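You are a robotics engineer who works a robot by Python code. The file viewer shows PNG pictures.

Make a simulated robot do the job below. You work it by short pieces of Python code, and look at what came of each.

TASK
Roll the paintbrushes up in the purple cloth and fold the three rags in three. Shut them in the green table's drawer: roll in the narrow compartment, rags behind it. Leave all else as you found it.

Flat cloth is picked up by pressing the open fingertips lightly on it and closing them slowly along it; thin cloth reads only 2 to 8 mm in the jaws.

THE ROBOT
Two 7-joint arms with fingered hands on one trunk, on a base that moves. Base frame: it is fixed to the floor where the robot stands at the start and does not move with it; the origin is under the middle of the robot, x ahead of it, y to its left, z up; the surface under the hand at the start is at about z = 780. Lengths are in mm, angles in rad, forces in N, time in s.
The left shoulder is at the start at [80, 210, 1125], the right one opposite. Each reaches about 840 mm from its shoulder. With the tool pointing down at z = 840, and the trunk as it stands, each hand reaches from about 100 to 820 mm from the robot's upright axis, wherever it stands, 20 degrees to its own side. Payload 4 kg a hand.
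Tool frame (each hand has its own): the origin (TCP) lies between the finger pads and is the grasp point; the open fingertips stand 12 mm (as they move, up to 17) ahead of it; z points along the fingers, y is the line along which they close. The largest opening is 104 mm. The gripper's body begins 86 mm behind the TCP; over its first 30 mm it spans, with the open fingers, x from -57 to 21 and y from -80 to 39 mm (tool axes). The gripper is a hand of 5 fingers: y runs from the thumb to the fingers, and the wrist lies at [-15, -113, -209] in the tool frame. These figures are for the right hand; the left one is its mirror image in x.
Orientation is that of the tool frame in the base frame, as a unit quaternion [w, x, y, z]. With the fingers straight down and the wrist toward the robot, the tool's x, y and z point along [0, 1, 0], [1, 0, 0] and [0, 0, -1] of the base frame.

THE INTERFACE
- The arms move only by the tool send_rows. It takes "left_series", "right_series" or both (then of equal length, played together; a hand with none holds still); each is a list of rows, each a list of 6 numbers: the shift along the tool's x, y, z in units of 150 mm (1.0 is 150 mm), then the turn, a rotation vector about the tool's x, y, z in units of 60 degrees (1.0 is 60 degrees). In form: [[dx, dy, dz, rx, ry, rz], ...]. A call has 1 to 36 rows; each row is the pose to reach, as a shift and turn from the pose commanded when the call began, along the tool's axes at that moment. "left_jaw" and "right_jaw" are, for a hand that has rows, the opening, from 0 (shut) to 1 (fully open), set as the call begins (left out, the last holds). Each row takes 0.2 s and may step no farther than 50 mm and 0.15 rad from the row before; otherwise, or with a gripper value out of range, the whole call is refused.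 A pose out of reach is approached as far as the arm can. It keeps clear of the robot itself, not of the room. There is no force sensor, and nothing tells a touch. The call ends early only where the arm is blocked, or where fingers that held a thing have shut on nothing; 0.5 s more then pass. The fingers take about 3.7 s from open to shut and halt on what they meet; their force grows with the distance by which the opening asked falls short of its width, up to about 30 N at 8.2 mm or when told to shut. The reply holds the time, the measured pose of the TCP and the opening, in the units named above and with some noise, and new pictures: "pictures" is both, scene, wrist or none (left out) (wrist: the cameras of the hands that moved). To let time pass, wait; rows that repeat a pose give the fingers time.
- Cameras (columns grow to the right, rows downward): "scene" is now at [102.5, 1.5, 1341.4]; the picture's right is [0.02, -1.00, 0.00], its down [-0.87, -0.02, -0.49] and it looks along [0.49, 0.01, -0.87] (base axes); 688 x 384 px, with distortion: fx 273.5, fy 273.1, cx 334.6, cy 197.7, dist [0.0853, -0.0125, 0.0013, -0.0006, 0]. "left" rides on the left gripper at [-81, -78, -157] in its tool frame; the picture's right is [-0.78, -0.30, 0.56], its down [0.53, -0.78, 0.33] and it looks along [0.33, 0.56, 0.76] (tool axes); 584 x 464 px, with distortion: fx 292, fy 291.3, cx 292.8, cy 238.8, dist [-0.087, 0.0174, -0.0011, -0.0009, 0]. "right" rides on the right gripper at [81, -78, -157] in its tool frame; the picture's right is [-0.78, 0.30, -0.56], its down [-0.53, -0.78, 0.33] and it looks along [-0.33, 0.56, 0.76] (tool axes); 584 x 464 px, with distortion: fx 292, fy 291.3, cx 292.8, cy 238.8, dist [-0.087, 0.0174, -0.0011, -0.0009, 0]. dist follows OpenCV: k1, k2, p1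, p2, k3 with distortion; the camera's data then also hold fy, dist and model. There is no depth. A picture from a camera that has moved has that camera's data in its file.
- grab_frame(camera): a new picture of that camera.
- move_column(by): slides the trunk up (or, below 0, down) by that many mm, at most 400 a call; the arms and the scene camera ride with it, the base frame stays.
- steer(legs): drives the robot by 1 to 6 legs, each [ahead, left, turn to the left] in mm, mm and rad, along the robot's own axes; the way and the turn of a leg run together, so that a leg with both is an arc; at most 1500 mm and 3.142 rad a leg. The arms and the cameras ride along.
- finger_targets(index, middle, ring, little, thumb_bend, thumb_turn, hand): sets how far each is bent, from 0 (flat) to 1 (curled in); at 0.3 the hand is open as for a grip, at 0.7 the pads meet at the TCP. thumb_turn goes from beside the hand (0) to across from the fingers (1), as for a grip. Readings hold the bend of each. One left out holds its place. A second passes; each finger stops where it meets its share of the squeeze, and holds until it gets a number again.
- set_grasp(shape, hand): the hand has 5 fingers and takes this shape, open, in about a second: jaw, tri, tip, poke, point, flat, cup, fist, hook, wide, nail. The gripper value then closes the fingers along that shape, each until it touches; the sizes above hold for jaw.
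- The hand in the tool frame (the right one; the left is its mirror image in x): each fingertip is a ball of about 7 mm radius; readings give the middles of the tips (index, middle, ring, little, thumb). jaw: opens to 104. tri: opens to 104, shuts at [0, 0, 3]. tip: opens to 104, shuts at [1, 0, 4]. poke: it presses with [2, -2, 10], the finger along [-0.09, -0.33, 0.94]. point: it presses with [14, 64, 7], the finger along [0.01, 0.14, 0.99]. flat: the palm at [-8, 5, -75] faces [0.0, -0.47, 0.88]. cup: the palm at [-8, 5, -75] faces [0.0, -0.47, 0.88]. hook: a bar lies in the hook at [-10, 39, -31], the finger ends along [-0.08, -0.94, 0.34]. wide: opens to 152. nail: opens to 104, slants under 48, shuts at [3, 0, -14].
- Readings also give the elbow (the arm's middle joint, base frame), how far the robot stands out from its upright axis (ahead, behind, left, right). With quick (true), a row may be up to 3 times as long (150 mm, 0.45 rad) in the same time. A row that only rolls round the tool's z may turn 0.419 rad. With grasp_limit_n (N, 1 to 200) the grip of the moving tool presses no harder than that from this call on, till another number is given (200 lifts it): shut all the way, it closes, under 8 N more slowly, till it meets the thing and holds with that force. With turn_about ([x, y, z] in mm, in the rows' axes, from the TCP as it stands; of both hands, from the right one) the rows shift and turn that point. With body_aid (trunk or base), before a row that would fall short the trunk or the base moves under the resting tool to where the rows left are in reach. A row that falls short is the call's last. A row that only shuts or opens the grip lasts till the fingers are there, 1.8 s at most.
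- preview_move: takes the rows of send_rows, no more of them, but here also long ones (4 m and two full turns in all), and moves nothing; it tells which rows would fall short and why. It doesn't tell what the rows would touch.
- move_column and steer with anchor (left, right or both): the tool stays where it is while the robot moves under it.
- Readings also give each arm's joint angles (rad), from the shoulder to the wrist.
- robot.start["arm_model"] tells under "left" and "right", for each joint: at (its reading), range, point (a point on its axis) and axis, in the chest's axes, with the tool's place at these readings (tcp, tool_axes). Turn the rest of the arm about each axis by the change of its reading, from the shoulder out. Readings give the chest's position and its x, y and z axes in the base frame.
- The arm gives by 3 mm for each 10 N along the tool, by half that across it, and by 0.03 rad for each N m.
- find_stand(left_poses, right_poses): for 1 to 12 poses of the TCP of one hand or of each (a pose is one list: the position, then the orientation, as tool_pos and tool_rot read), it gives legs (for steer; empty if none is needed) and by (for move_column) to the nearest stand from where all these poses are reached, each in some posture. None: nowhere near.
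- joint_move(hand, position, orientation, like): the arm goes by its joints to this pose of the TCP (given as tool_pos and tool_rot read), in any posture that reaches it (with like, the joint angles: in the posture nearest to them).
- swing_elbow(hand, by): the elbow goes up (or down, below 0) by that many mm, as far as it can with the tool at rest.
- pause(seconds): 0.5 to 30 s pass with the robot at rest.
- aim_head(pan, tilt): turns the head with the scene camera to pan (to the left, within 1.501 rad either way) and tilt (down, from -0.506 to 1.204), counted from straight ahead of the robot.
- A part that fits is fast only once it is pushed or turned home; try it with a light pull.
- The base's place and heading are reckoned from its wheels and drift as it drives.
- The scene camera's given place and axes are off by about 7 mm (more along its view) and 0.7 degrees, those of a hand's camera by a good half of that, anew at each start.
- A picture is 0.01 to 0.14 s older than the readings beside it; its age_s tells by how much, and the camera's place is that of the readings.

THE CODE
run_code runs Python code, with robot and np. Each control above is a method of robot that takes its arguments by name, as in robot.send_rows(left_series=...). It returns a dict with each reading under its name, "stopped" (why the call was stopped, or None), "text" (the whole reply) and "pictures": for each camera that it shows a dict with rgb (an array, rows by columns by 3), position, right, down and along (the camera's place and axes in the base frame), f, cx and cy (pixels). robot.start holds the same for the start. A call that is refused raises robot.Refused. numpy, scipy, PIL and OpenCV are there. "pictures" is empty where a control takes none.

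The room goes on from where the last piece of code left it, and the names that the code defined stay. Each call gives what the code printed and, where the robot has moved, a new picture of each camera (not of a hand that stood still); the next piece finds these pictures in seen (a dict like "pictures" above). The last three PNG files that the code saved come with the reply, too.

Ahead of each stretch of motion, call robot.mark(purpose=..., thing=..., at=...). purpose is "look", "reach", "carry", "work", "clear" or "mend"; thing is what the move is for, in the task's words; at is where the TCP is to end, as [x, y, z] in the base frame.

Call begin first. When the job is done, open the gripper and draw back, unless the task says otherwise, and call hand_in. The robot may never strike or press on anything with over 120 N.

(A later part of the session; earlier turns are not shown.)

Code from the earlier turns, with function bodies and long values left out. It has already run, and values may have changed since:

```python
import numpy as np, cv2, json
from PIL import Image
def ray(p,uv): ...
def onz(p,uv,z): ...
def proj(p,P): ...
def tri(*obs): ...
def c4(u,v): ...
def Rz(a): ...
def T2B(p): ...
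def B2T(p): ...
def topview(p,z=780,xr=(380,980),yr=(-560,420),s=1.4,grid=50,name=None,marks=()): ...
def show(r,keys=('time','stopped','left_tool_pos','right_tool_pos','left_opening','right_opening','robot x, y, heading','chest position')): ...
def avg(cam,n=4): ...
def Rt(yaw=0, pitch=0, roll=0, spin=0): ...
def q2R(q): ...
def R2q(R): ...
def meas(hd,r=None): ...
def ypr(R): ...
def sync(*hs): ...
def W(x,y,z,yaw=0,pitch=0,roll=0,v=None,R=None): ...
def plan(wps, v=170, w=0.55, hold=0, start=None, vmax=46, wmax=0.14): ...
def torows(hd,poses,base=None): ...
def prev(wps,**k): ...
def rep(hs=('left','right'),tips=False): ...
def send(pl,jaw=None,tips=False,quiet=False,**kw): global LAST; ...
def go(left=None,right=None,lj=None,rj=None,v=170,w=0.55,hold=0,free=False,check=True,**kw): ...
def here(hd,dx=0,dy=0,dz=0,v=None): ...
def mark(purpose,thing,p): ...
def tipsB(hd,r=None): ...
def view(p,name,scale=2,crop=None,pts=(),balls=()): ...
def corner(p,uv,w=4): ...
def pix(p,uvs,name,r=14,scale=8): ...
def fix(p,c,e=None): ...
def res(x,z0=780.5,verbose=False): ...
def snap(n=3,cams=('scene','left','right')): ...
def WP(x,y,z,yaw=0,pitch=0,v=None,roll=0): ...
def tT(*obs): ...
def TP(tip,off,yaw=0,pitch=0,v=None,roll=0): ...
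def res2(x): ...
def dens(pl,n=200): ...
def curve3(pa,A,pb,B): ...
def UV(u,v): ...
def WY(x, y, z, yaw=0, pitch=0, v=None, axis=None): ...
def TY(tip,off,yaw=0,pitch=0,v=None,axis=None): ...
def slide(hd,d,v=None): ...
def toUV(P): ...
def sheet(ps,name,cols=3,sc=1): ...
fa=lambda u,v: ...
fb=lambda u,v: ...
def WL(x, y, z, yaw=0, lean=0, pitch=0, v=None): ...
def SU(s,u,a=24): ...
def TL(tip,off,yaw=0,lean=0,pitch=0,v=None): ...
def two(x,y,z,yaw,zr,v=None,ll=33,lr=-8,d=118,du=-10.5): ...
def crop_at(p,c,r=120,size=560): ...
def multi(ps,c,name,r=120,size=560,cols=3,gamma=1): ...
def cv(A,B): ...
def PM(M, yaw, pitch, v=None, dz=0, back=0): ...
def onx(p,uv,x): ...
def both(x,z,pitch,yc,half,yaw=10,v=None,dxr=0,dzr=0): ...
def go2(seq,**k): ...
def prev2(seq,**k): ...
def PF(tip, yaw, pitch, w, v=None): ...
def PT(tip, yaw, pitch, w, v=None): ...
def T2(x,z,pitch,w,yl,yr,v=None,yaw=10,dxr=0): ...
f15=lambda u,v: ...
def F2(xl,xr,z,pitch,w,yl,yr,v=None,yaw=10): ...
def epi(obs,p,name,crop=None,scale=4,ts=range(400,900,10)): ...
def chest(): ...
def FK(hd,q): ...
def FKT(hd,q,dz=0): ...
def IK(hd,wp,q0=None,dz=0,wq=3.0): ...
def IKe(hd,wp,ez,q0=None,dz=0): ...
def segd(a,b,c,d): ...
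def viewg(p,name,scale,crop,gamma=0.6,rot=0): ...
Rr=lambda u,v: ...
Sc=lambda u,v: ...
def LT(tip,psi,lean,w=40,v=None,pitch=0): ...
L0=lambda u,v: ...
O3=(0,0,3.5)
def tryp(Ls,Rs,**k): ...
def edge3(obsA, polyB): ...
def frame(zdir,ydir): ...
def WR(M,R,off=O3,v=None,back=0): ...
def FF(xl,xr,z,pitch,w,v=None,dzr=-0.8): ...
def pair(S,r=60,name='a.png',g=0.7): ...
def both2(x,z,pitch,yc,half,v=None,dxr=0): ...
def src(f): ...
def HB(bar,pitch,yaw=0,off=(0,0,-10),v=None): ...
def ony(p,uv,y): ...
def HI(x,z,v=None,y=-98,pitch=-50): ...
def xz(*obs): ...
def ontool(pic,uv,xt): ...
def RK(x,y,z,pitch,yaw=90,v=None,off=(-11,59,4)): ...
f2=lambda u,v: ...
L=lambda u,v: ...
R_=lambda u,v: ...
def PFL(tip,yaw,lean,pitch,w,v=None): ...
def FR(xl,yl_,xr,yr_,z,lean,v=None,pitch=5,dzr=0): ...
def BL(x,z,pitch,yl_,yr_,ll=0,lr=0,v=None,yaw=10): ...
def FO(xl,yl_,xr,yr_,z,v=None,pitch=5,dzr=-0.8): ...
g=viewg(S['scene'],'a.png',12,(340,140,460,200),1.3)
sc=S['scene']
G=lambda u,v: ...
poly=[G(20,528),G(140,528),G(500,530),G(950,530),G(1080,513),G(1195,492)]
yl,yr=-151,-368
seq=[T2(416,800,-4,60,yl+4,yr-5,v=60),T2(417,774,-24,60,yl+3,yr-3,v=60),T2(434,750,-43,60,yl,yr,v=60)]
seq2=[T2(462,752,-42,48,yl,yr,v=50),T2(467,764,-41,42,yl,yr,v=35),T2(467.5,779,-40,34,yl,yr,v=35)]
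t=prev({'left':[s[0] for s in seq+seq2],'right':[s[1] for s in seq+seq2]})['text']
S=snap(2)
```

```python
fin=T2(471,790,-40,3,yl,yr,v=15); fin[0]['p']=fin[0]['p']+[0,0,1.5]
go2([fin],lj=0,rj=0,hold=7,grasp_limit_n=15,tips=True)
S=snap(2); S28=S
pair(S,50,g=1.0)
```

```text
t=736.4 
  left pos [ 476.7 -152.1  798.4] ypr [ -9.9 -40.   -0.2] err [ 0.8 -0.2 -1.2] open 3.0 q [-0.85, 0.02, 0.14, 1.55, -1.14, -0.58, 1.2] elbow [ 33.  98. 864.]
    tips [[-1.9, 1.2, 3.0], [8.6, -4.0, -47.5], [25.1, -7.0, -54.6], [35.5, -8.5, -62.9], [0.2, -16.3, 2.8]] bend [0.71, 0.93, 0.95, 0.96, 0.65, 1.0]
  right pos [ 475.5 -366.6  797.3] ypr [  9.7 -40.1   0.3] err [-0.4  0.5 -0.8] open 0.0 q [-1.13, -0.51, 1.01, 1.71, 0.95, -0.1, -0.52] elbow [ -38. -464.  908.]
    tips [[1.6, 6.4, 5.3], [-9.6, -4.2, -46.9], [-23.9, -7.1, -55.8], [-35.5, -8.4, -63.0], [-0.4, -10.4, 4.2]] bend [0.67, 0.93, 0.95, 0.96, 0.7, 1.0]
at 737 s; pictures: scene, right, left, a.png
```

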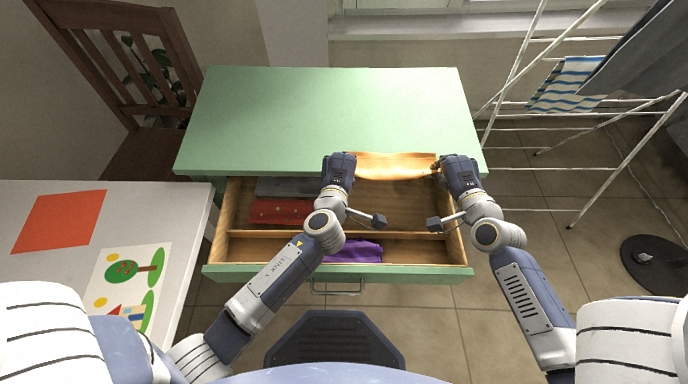

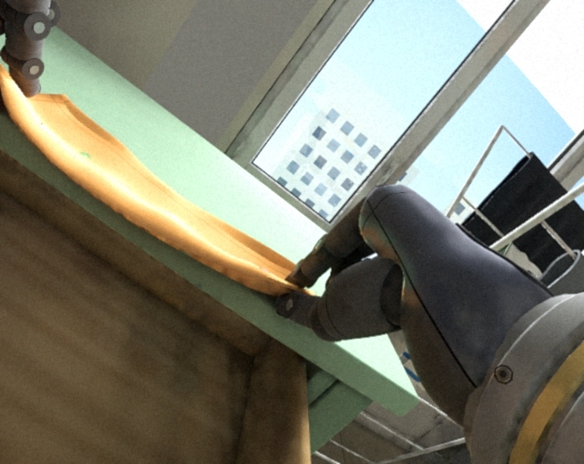

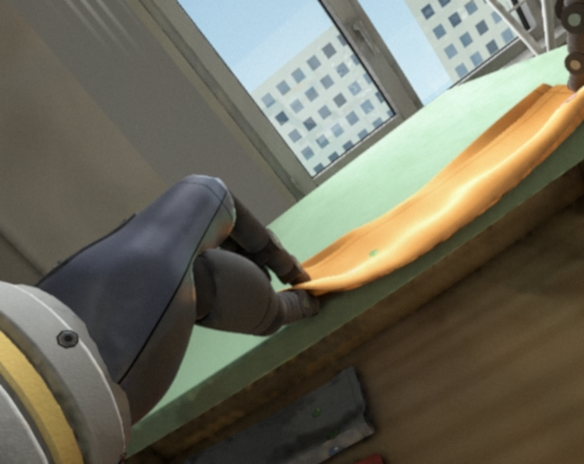

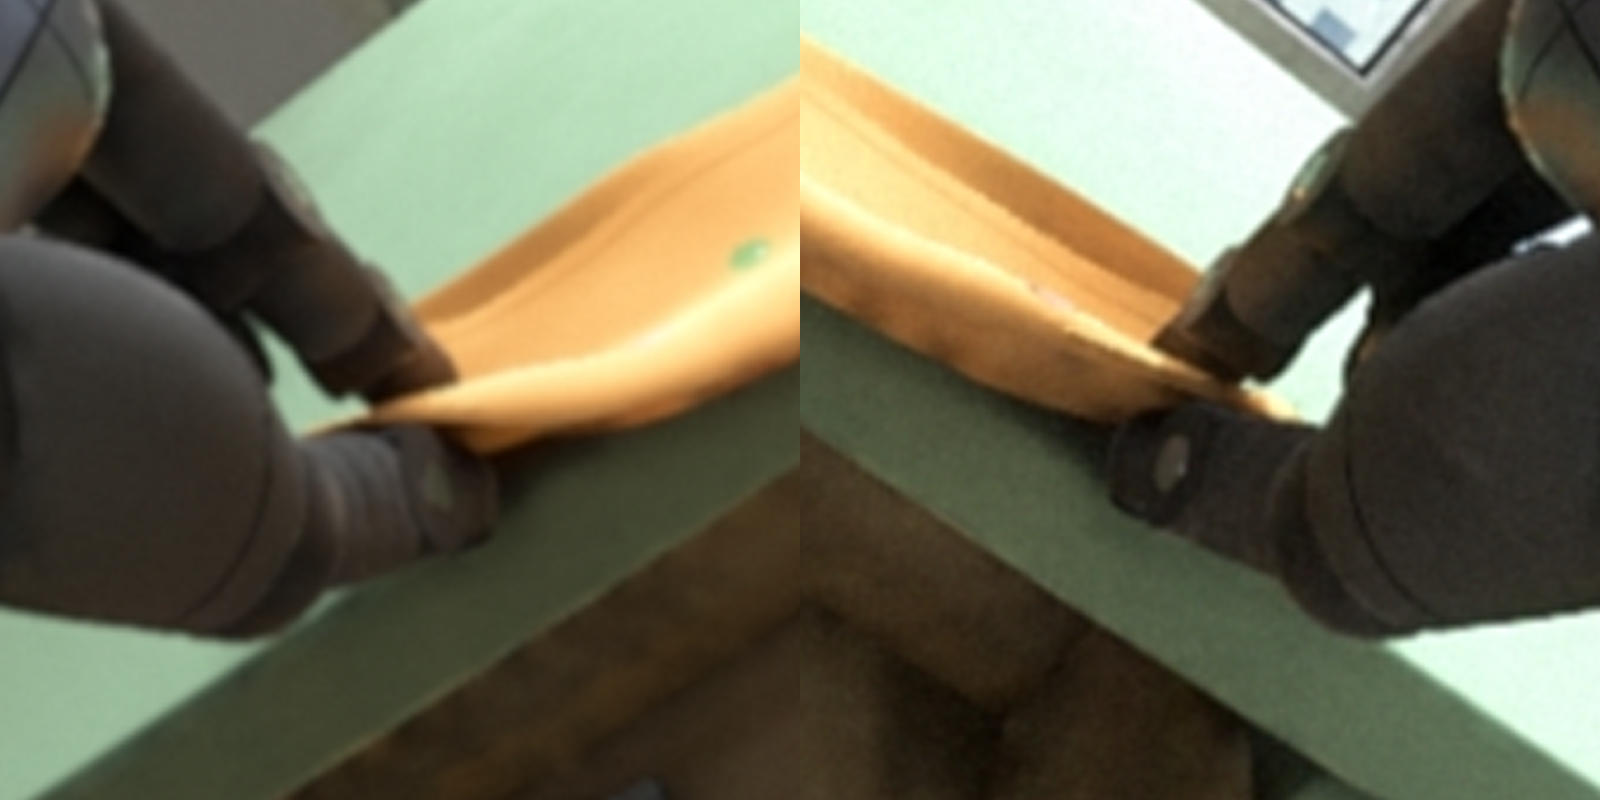

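```python
yc,hf=-259.3,107.7
mark('carry','orange rag',(425,-259,688))
go2([both(480,812,-37,yc,hf,v=30),both(485,840,-28,yc,hf,v=45),both(478,872,-17,yc,hf,v=50)],tips=True)
S=snap(2); S29=S
viewg(S['left'],'a.png',2,None,1.0); viewg(S['right'],'b.png',2,None,1.0); viewg(S['scene'],'c.png',8,(320,110,480,210),1.0)
```

```text
t=739.5 
  left pos [ 477.2 -152.   874.3] ypr [-10.3 -17.1   0.1] err [ 0.2 -0.5 -1. ] open 0.0 q [-0.82, 0.35, 0.22, 1.75, -0.42, -1.2, 0.35] elbow [ 98.  26. 875.]
    tips [[-2.2, 4.0, 4.3], [8.1, -3.5, -58.1], [24.9, -4.1, -64.6], [36.8, -6.1, -69.5], [0.6, -10.4, 4.7]] bend [0.69, 1.0, 1.0, 1.0, 0.7, 1.0]
  right pos [ 476.7 -366.4  875.3] ypr [ 10.  -17.1  -0.2] err [-0.3  0.8 -0. ] open 0.0 q [-1.8, -0.47, 1.85, 1.95, 0.51, -1.09, -0.01] elbow [  54. -461.  893.]
    tips [[1.3, 5.6, 4.3], [-9.1, -2.0, -59.5], [-25.3, -4.5, -66.9], [-37.6, -6.1, -70.1], [-0.4, -10.4, 4.2]] bend [0.68, 1.0, 1.0, 1.0, 0.7, 1.0]
at 740 s; pictures: scene, right, left, a.png, b.png, c.png
```

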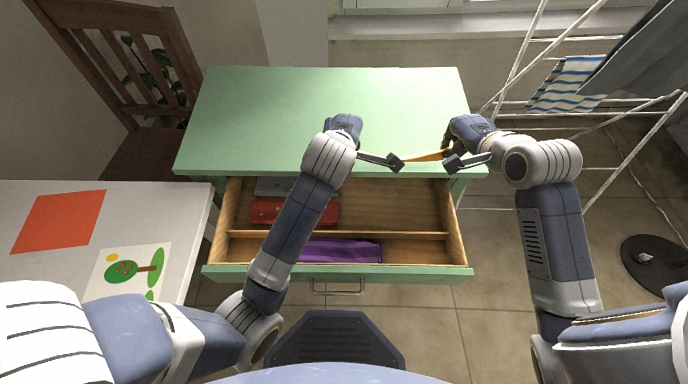

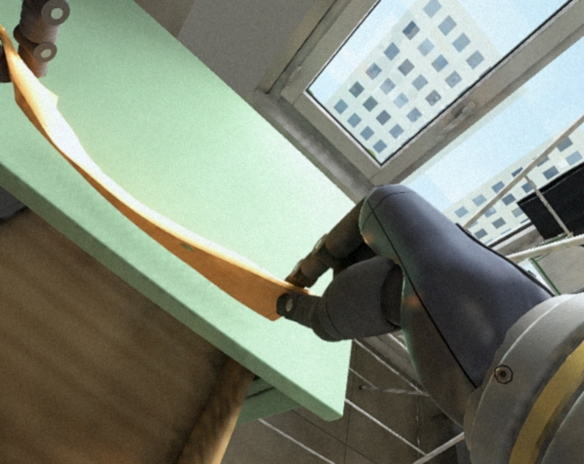

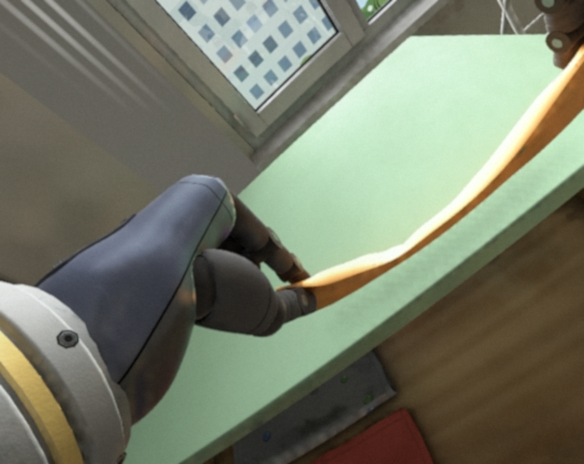

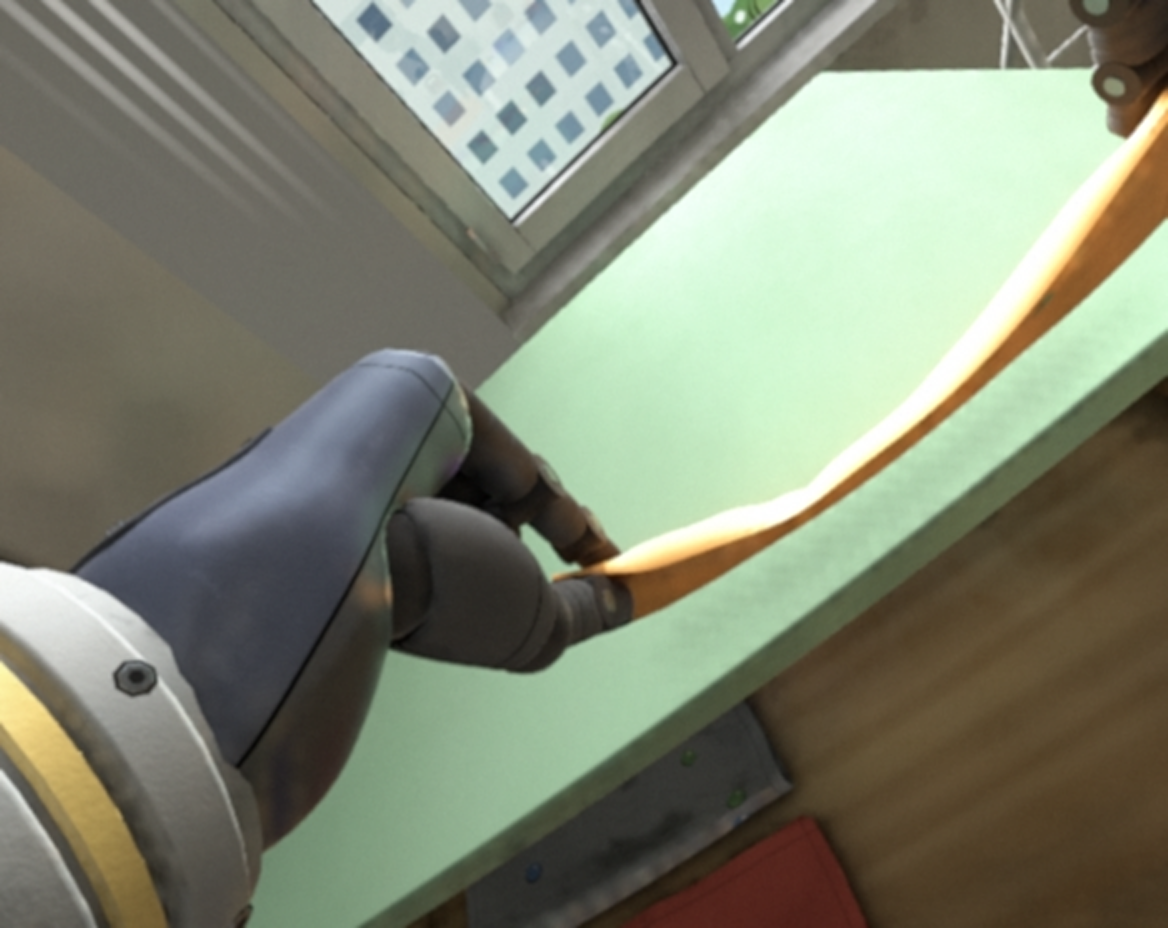

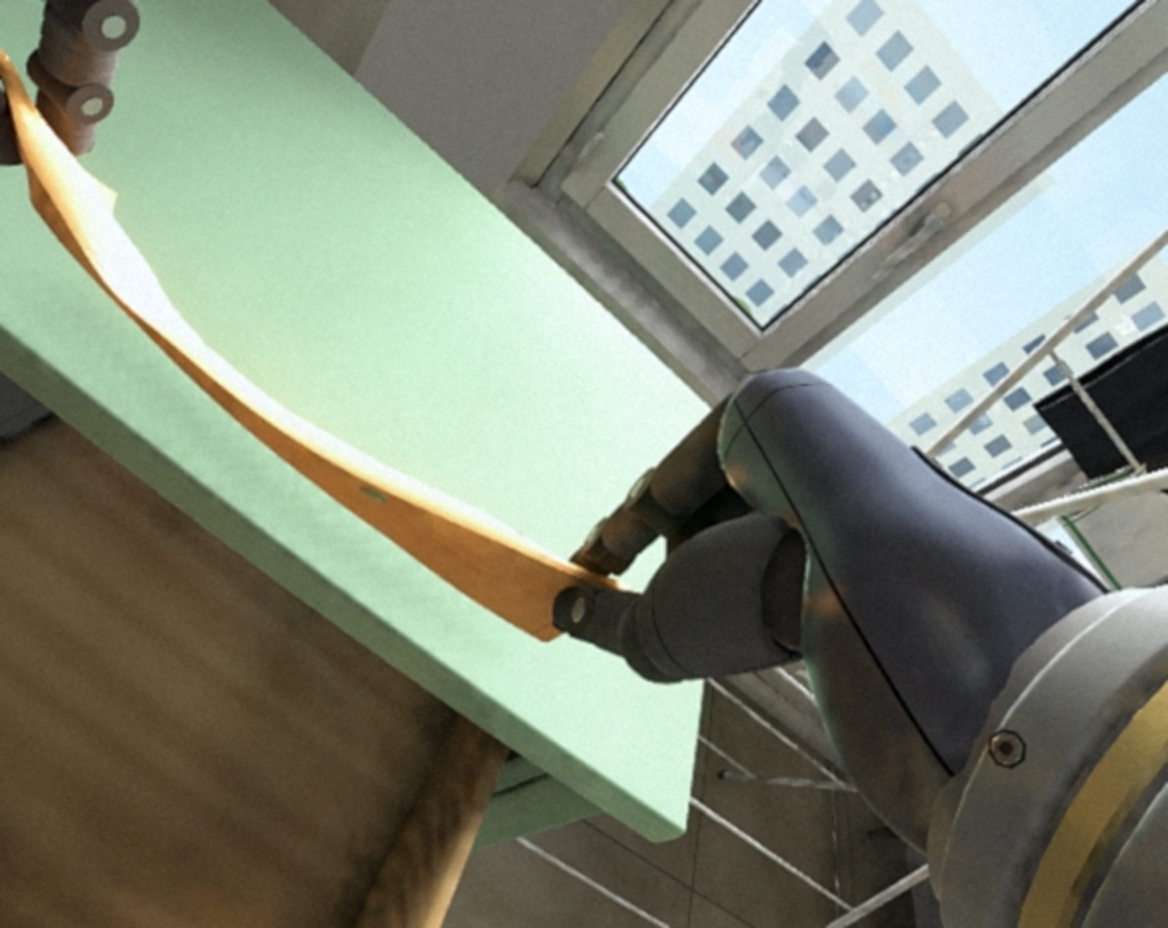

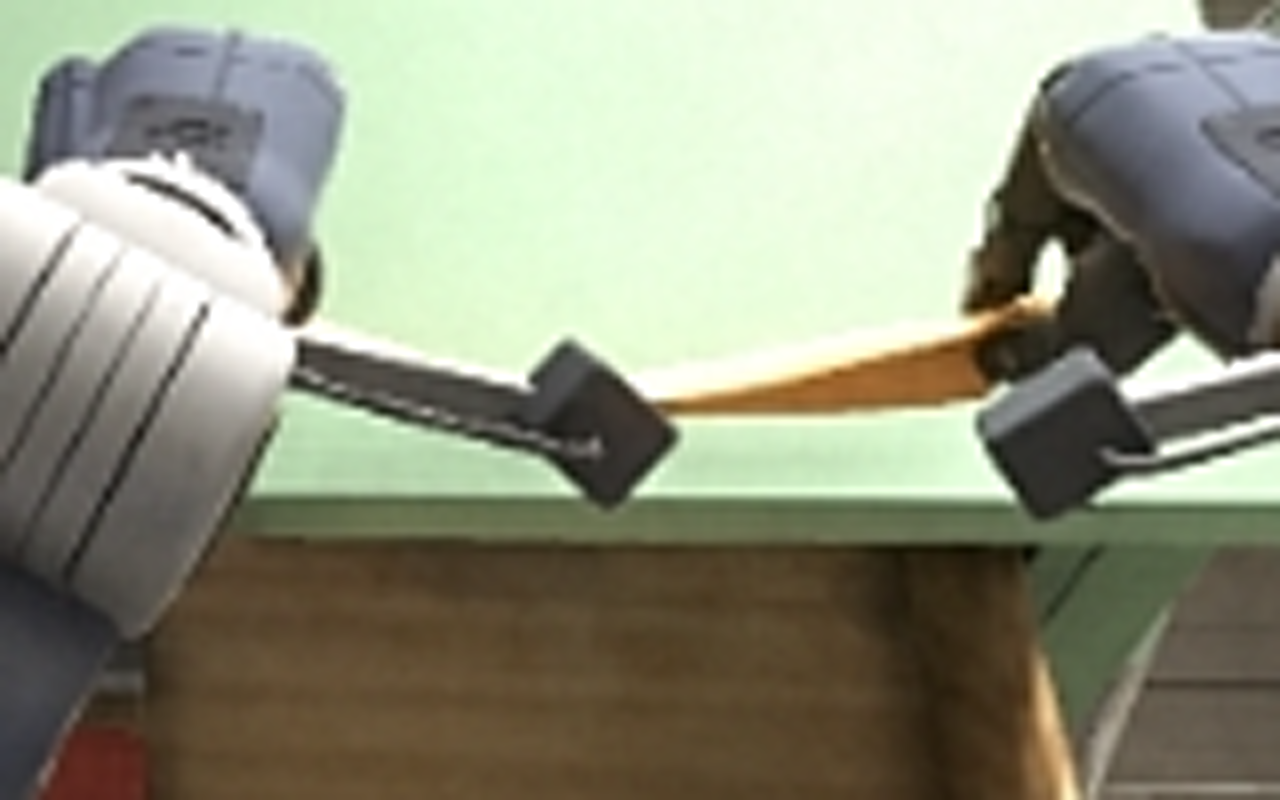

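```python
hf=108.7
seq=[both(442,868,-18,yc,hf,v=70),both(432,800,-22,yc,hf,v=100),both(437,752,-23,yc,hf,v=70),both(440,732,-23,yc,hf,v=40),both(424,714,-23,yc,hf,v=40),both(405,699,-21,yc,hf,v=40),both(402,690,-19,yc,hf,v=30),both(411,685,-21,yc,hf,v=25)]
rel=[BL(411,685,-21,yc+hf+2,yc-hf-2,v=5),BL(410,686,-20,yc+hf+11,yc-hf-12,0,5,v=25),BL(407,694,-18,yc+hf+21,yc-hf-23,0,9,v=30),BL(402,765,-12,yc+hf+25,yc-hf-18,0,6,v=80)]
t=prev({'left':[s[0] for s in seq+rel],'right':[s[1] for s in seq+rel]})['text']; print(t[:200].replace('\n',' '))
assert t.startswith('every row')
go2(seq,tips=True)
S=snap(3); S30=S
viewg(S['left'],'a.png',2,None,0.7); viewg(S['right'],'b.png',2,None,0.7); g=viewg(S['scene'],'c.png',6,(300,150,480,260),0.7)
```

```text
every row is in reach left fingertips at the last pose, as now bent (base frame): [[425.0, -4.0, 764.0], [405.0, 3.0, 823.0], [400.0, 20.0, 830.0], [396.0, 31.0, 834.0], [412.0, -3.0, 761.0]] right fi
t=745.3 
  left pos [ 410.3 -150.4  686.8] ypr [-10.2 -20.7   0.2] err [ 0.6 -0.1 -1.5] open 0.0 q [-0.92, -0.02, 0.12, 1.45, -0.85, -0.72, 1.07] elbow [ 25. 109. 865.]
    tips [[-2.2, 4.0, 4.3], [8.1, -3.5, -58.1], [24.9, -4.1, -64.6], [36.8, -6.1, -69.5], [0.6, -10.4, 4.7]] bend [0.68, 1.0, 1.0, 1.0, 0.7, 1.0]
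  right pos [ 409.1 -364.3  688.9] ypr [ 10.2 -21.   -0.6] err [-0.7  3.9  0.6] open 0.0 q [-0.92, -0.49, 0.8, 1.64, 0.58, -0.29, -0.27] elbow [ -60. -443.  906.]
    tips [[1.3, 5.6, 4.3], [-9.1, -2.0, -59.5], [-25.3, -4.5, -66.9], [-37.6, -5.7, -71.1], [-0.4, -10.4, 4.2]] bend [0.68, 1.0, 1.0, 1.0, 0.7, 1.0]
at 745 s; pictures: scene, right, left, a.png, b.png, c.png
```

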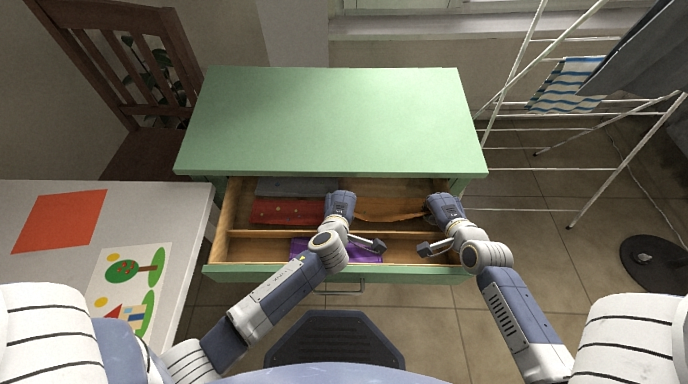

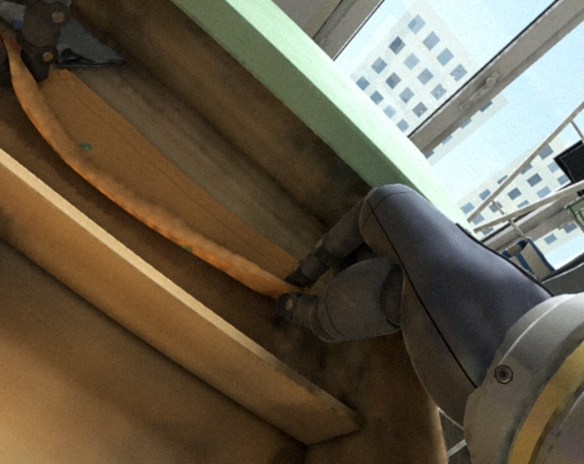

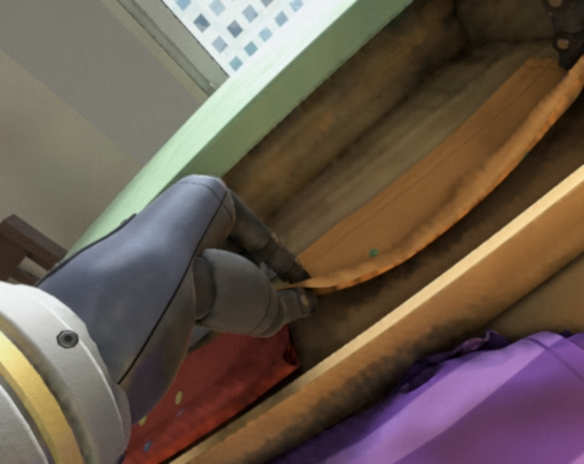

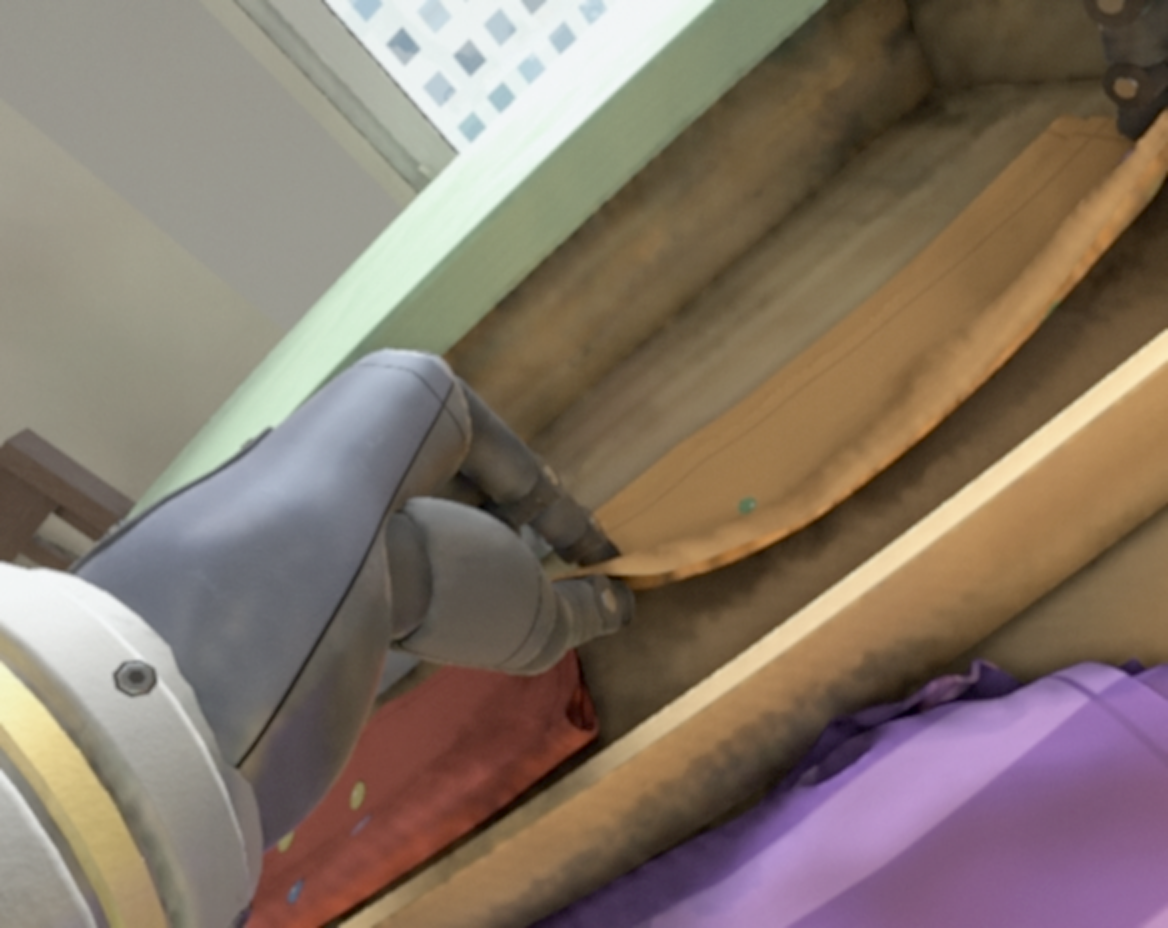

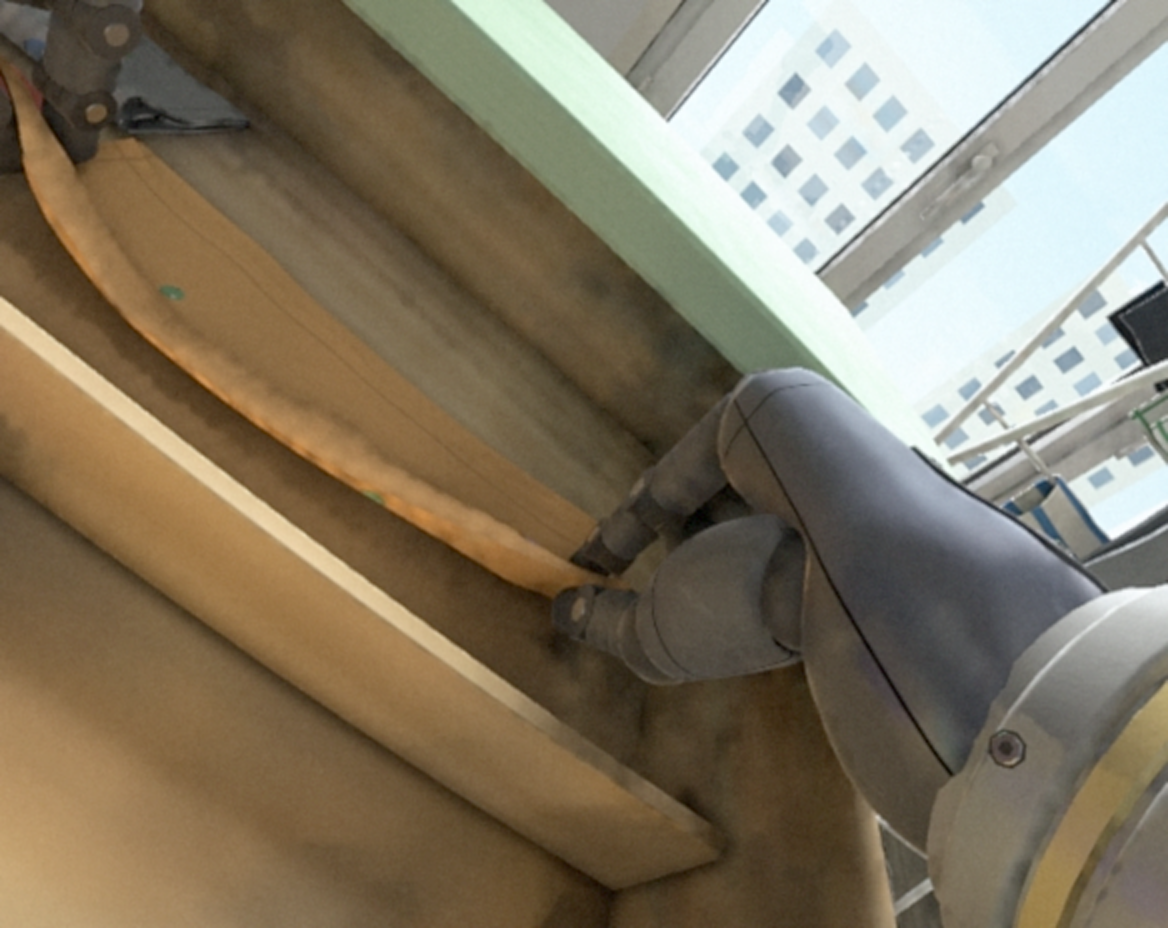

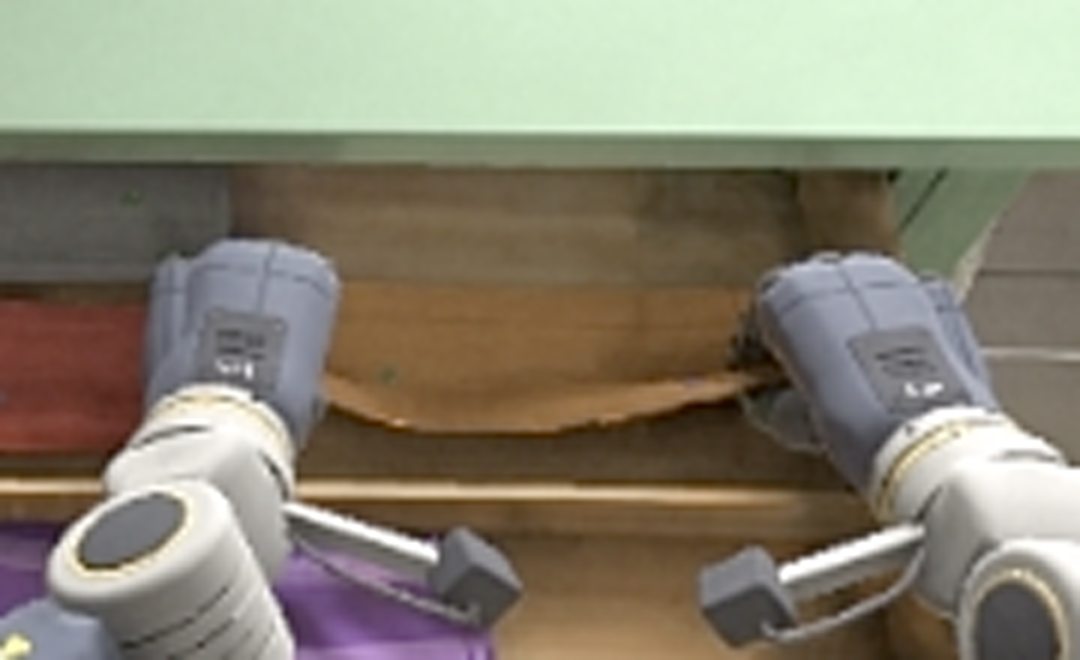

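```python
yL,yR=yc+hf,-365
go2([BL(413,685,-21,yL,yR,0,10,v=20)])
rel=[BL(412,685,-20,yL+1,yR,0,10,v=4),BL(404,684,-15,yL+10,yR-4,0,12,v=20),BL(396,688,-9,yL+18,yR-8,0,13,v=25),BL(392,770,-6,yL+30,yR-5,0,8,v=80)]
t=prev({'left':[s[0] for s in rel],'right':[s[1] for s in rel]})['text']; print(t[:100].replace('\n',' '))
assert t.startswith('every row')
mark('clear','orange rag',(392,-245,773))
go2(rel,lj=28,rj=28,tips=True)
S=snap(5); S31=S
viewg(S['left'],'a.png',2,None,0.6); viewg(S['right'],'b.png',2,None,0.6); g=viewg(S['scene'],'c.png',6,(300,150,480,260),0.7)
```

```text
t=746.9 
  left pos [ 411.3 -150.7  687.2] ypr [-10.  -21.1  -0.1] err [-0.5 -0.4 -1.1] open 0.0 q [-0.92, -0.02, 0.12, 1.45, -0.86, -0.7, 1.08] elbow [ 24. 111. 865.]
  right pos [ 411.3 -363.8  687.9] ypr [ 10.1 -20.7  -9.9] err [-0.4  0.8 -0.3] open 0.0 q [-0.53, -0.36, 0.5, 1.67, 0.16, -0.33, -0.17] elbow [ -67. -384.  890.]
every row is in reach left fingertips at the last pose, as now bent (base frame): [[414.0, -3.0, 769
t=750.2 
  left pos [ 391.5 -120.8  772.4] ypr [-9.9 -6.3 -0.1] err [-0.2 -0.3 -1.1] open 31.9 q [-0.84, 0.05, 0.17, 1.81, -0.36, -1.18, 0.51] elbow [ 37.  92. 864.]
    tips [[-0.2, 21.6, 3.8], [7.8, -3.9, -47.5], [25.6, -7.6, -54.7], [36.9, -7.9, -61.9], [-0.5, -22.6, 1.8]] bend [0.58, 0.93, 0.95, 0.96, 0.57, 1.0]
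  right pos [ 390.4 -368.9  773.3] ypr [10.2 -6.2 -8.2] err [-1.1  0.7 -0.1] open 28.5 q [-0.47, -0.21, 0.6, 2.0, 0.2, -1.06, -0.32] elbow [ -31. -355.  875.]
    tips [[0.2, 22.6, 4.5], [-8.5, -4.3, -47.6], [-26.0, -6.9, -55.3], [-35.7, -7.9, -61.7], [0.1, -23.0, 3.1]] bend [0.58, 0.93, 0.95, 0.96, 0.59, 1.0]
at 750 s; pictures: scene, right, left, a.png, b.png, c.png
```

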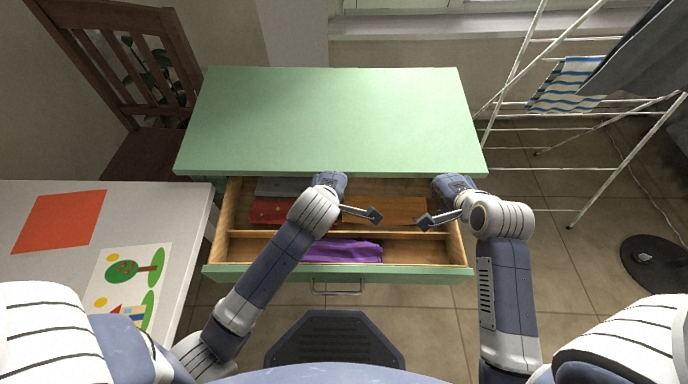

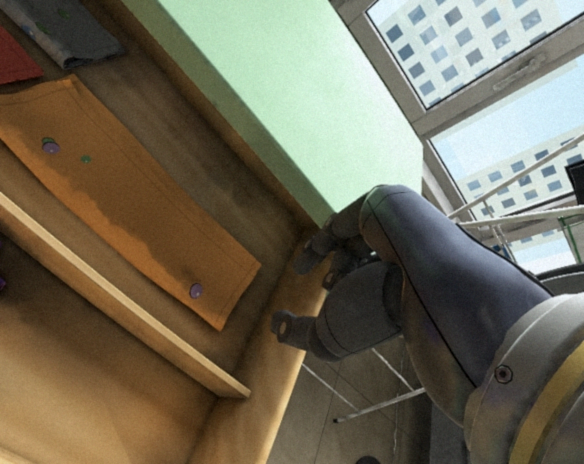

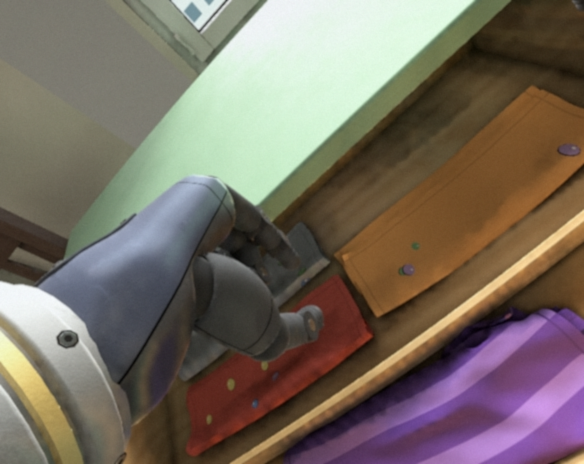

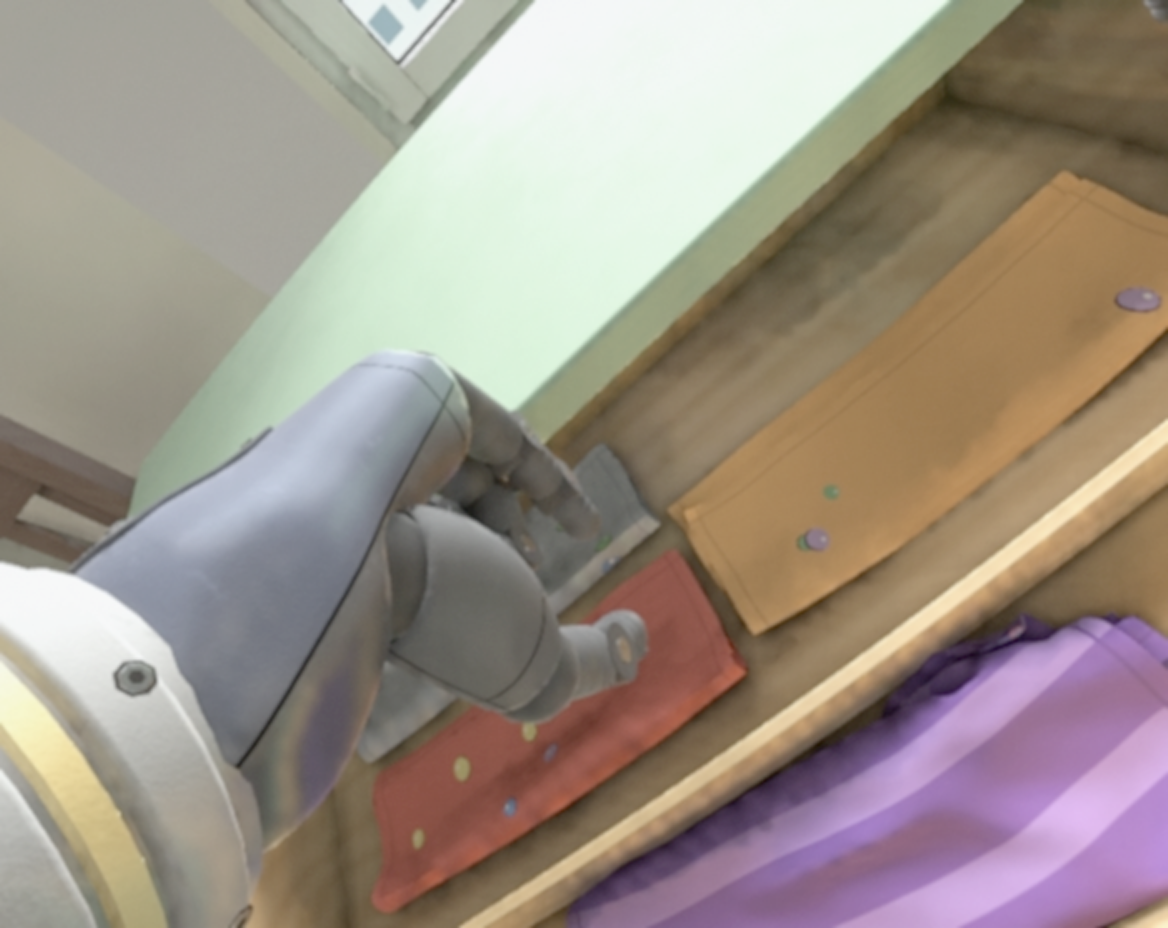

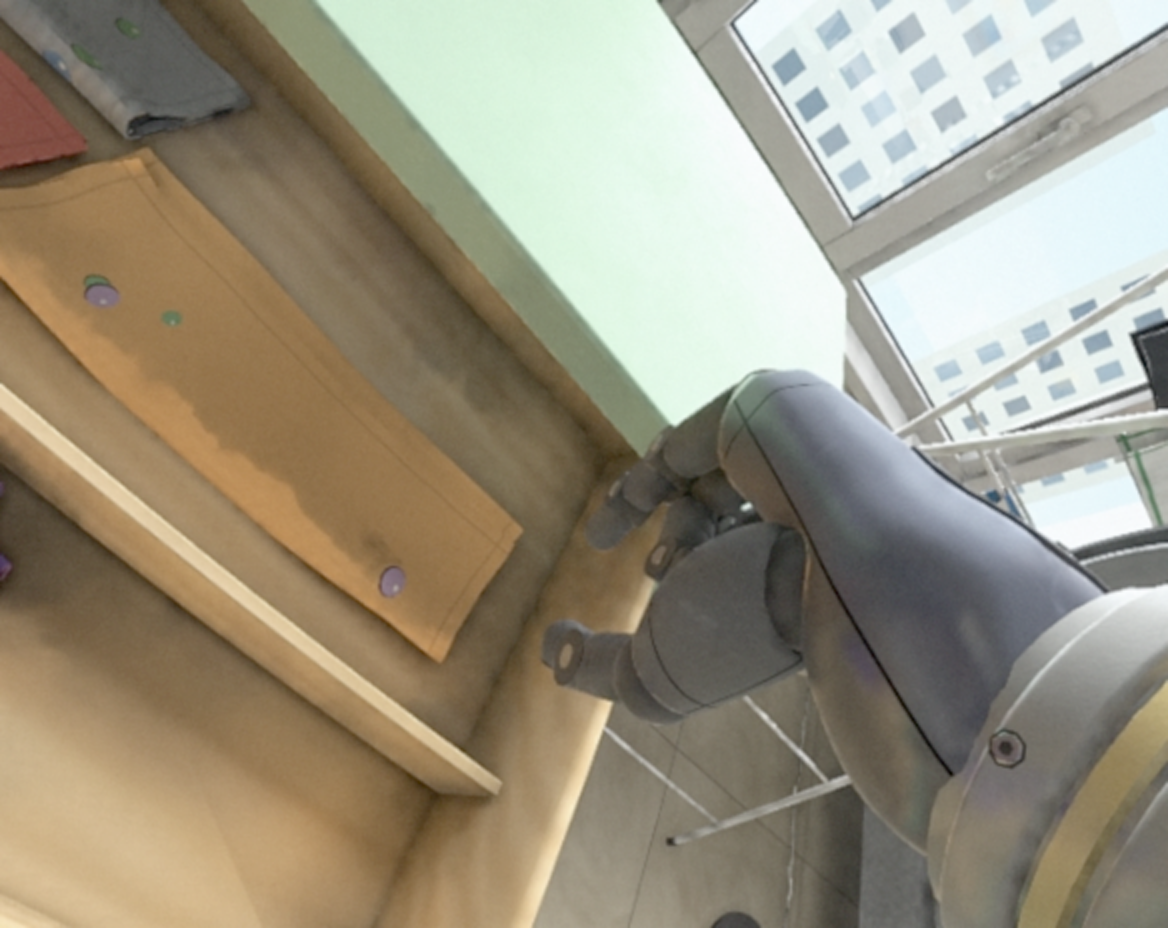

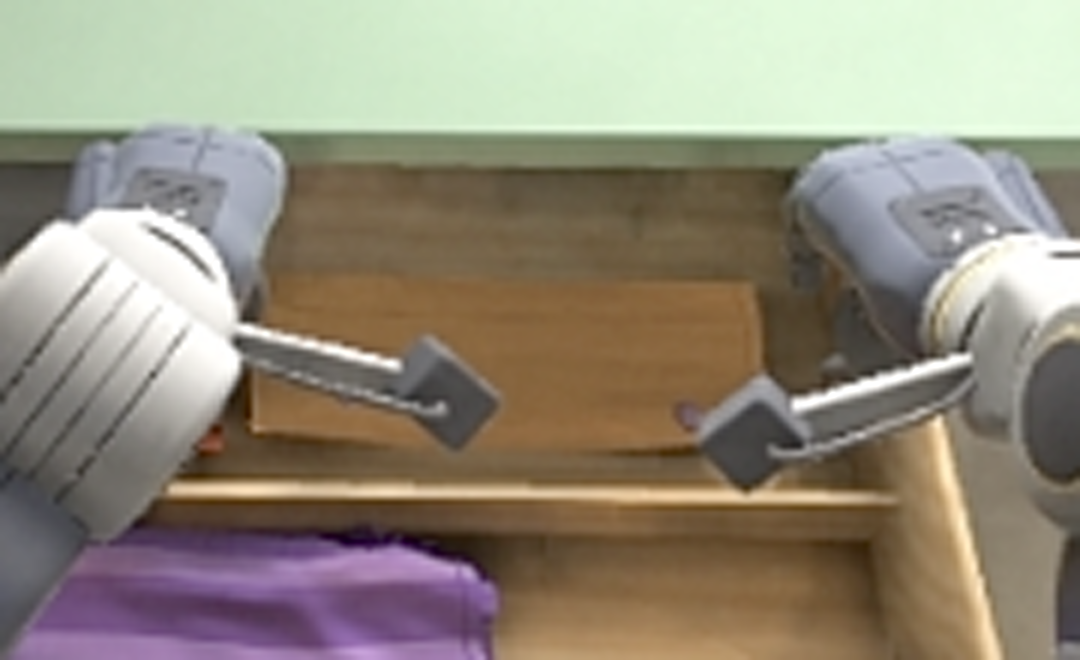

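```python
def PP(x,z,pitch=-48,y=-120,v=None): return TL((x,y,z),O3,0,0,pitch,v)
Ls=[TL((390,-70,830),O3,-8,0,-5),TL((385,60,880),O3,-5,0,-5),TL((380,170,900),O3,0,0,-5)]
Rs=[TL((365,-350,825),O3,8,4,-12),TL((280,-250,825),O3,5,0,-28),PP(198,790,-44,-130)]
t=prev({'left':Ls+[Ls[-1]]*3,'right':Rs+[PP(196,731),PP(330,731),PP(474,731)]},v=140)['text']; print(t[:200].replace('\n',' '))
assert t.startswith('every row')
mark('reach','drawer',(196,-120,733))
go(Ls,Rs,lj=60,rj=0,v=140,grasp_limit_n=30,tips=True)
S=snap(8); S32=S
viewg(S['scene'],'a.png',5,(190,160,490,300),0.65)
im=topview(S['scene'],z=670,xr=(220,570),yr=(-430,190),s=2.6,grid=50)
Image.fromarray((255*(im/255.)**0.65).astype(np.uint8)).save('b.png')
```

```text
every row is in reach left fingertips at the last pose, as now bent (base frame): [[335.0, 280.0, 900.0], [303.0, 278.0, 950.0], [295.0, 294.0, 957.0], [290.0, 305.0, 963.0], [292.0, 266.0, 898.0]] ri
t=755.6 
  left pos [380.  169.8 902.4] ypr [ 0.  -5.   0.2] err [ 0.3 -0.2 -1.1] open 57.4 q [-0.24, 0.25, 0.73, 2.21, 0.18, -1.74, -0.44] elbow [ 99.  63. 870.]
    tips [[0.9, 37.2, 5.0], [7.4, -4.1, -47.0], [25.6, -7.6, -54.7], [36.9, -7.9, -61.9], [0.4, -37.4, 3.6]] bend [0.47, 0.93, 0.95, 0.96, 0.49, 1.0]
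  right pos [ 194.9 -128.9  791.6] ypr [  0.3 -44.   -0.3] err [-0.6  1.1 -0.9] open 0.0 q [-0.33, -0.71, -0.82, 1.72, -2.07, -1.17, 1.87] elbow [-147. -410.  946.]
    tips [[2.5, 5.0, 4.0], [-8.6, -3.1, -52.6], [-25.0, -6.1, -60.6], [-37.9, -6.2, -67.1], [-0.1, -7.5, 1.7]] bend [0.69, 0.97, 0.99, 1.0, 0.69, 1.0]
at 756 s; pictures: scene, right, left, a.png, b.png
```

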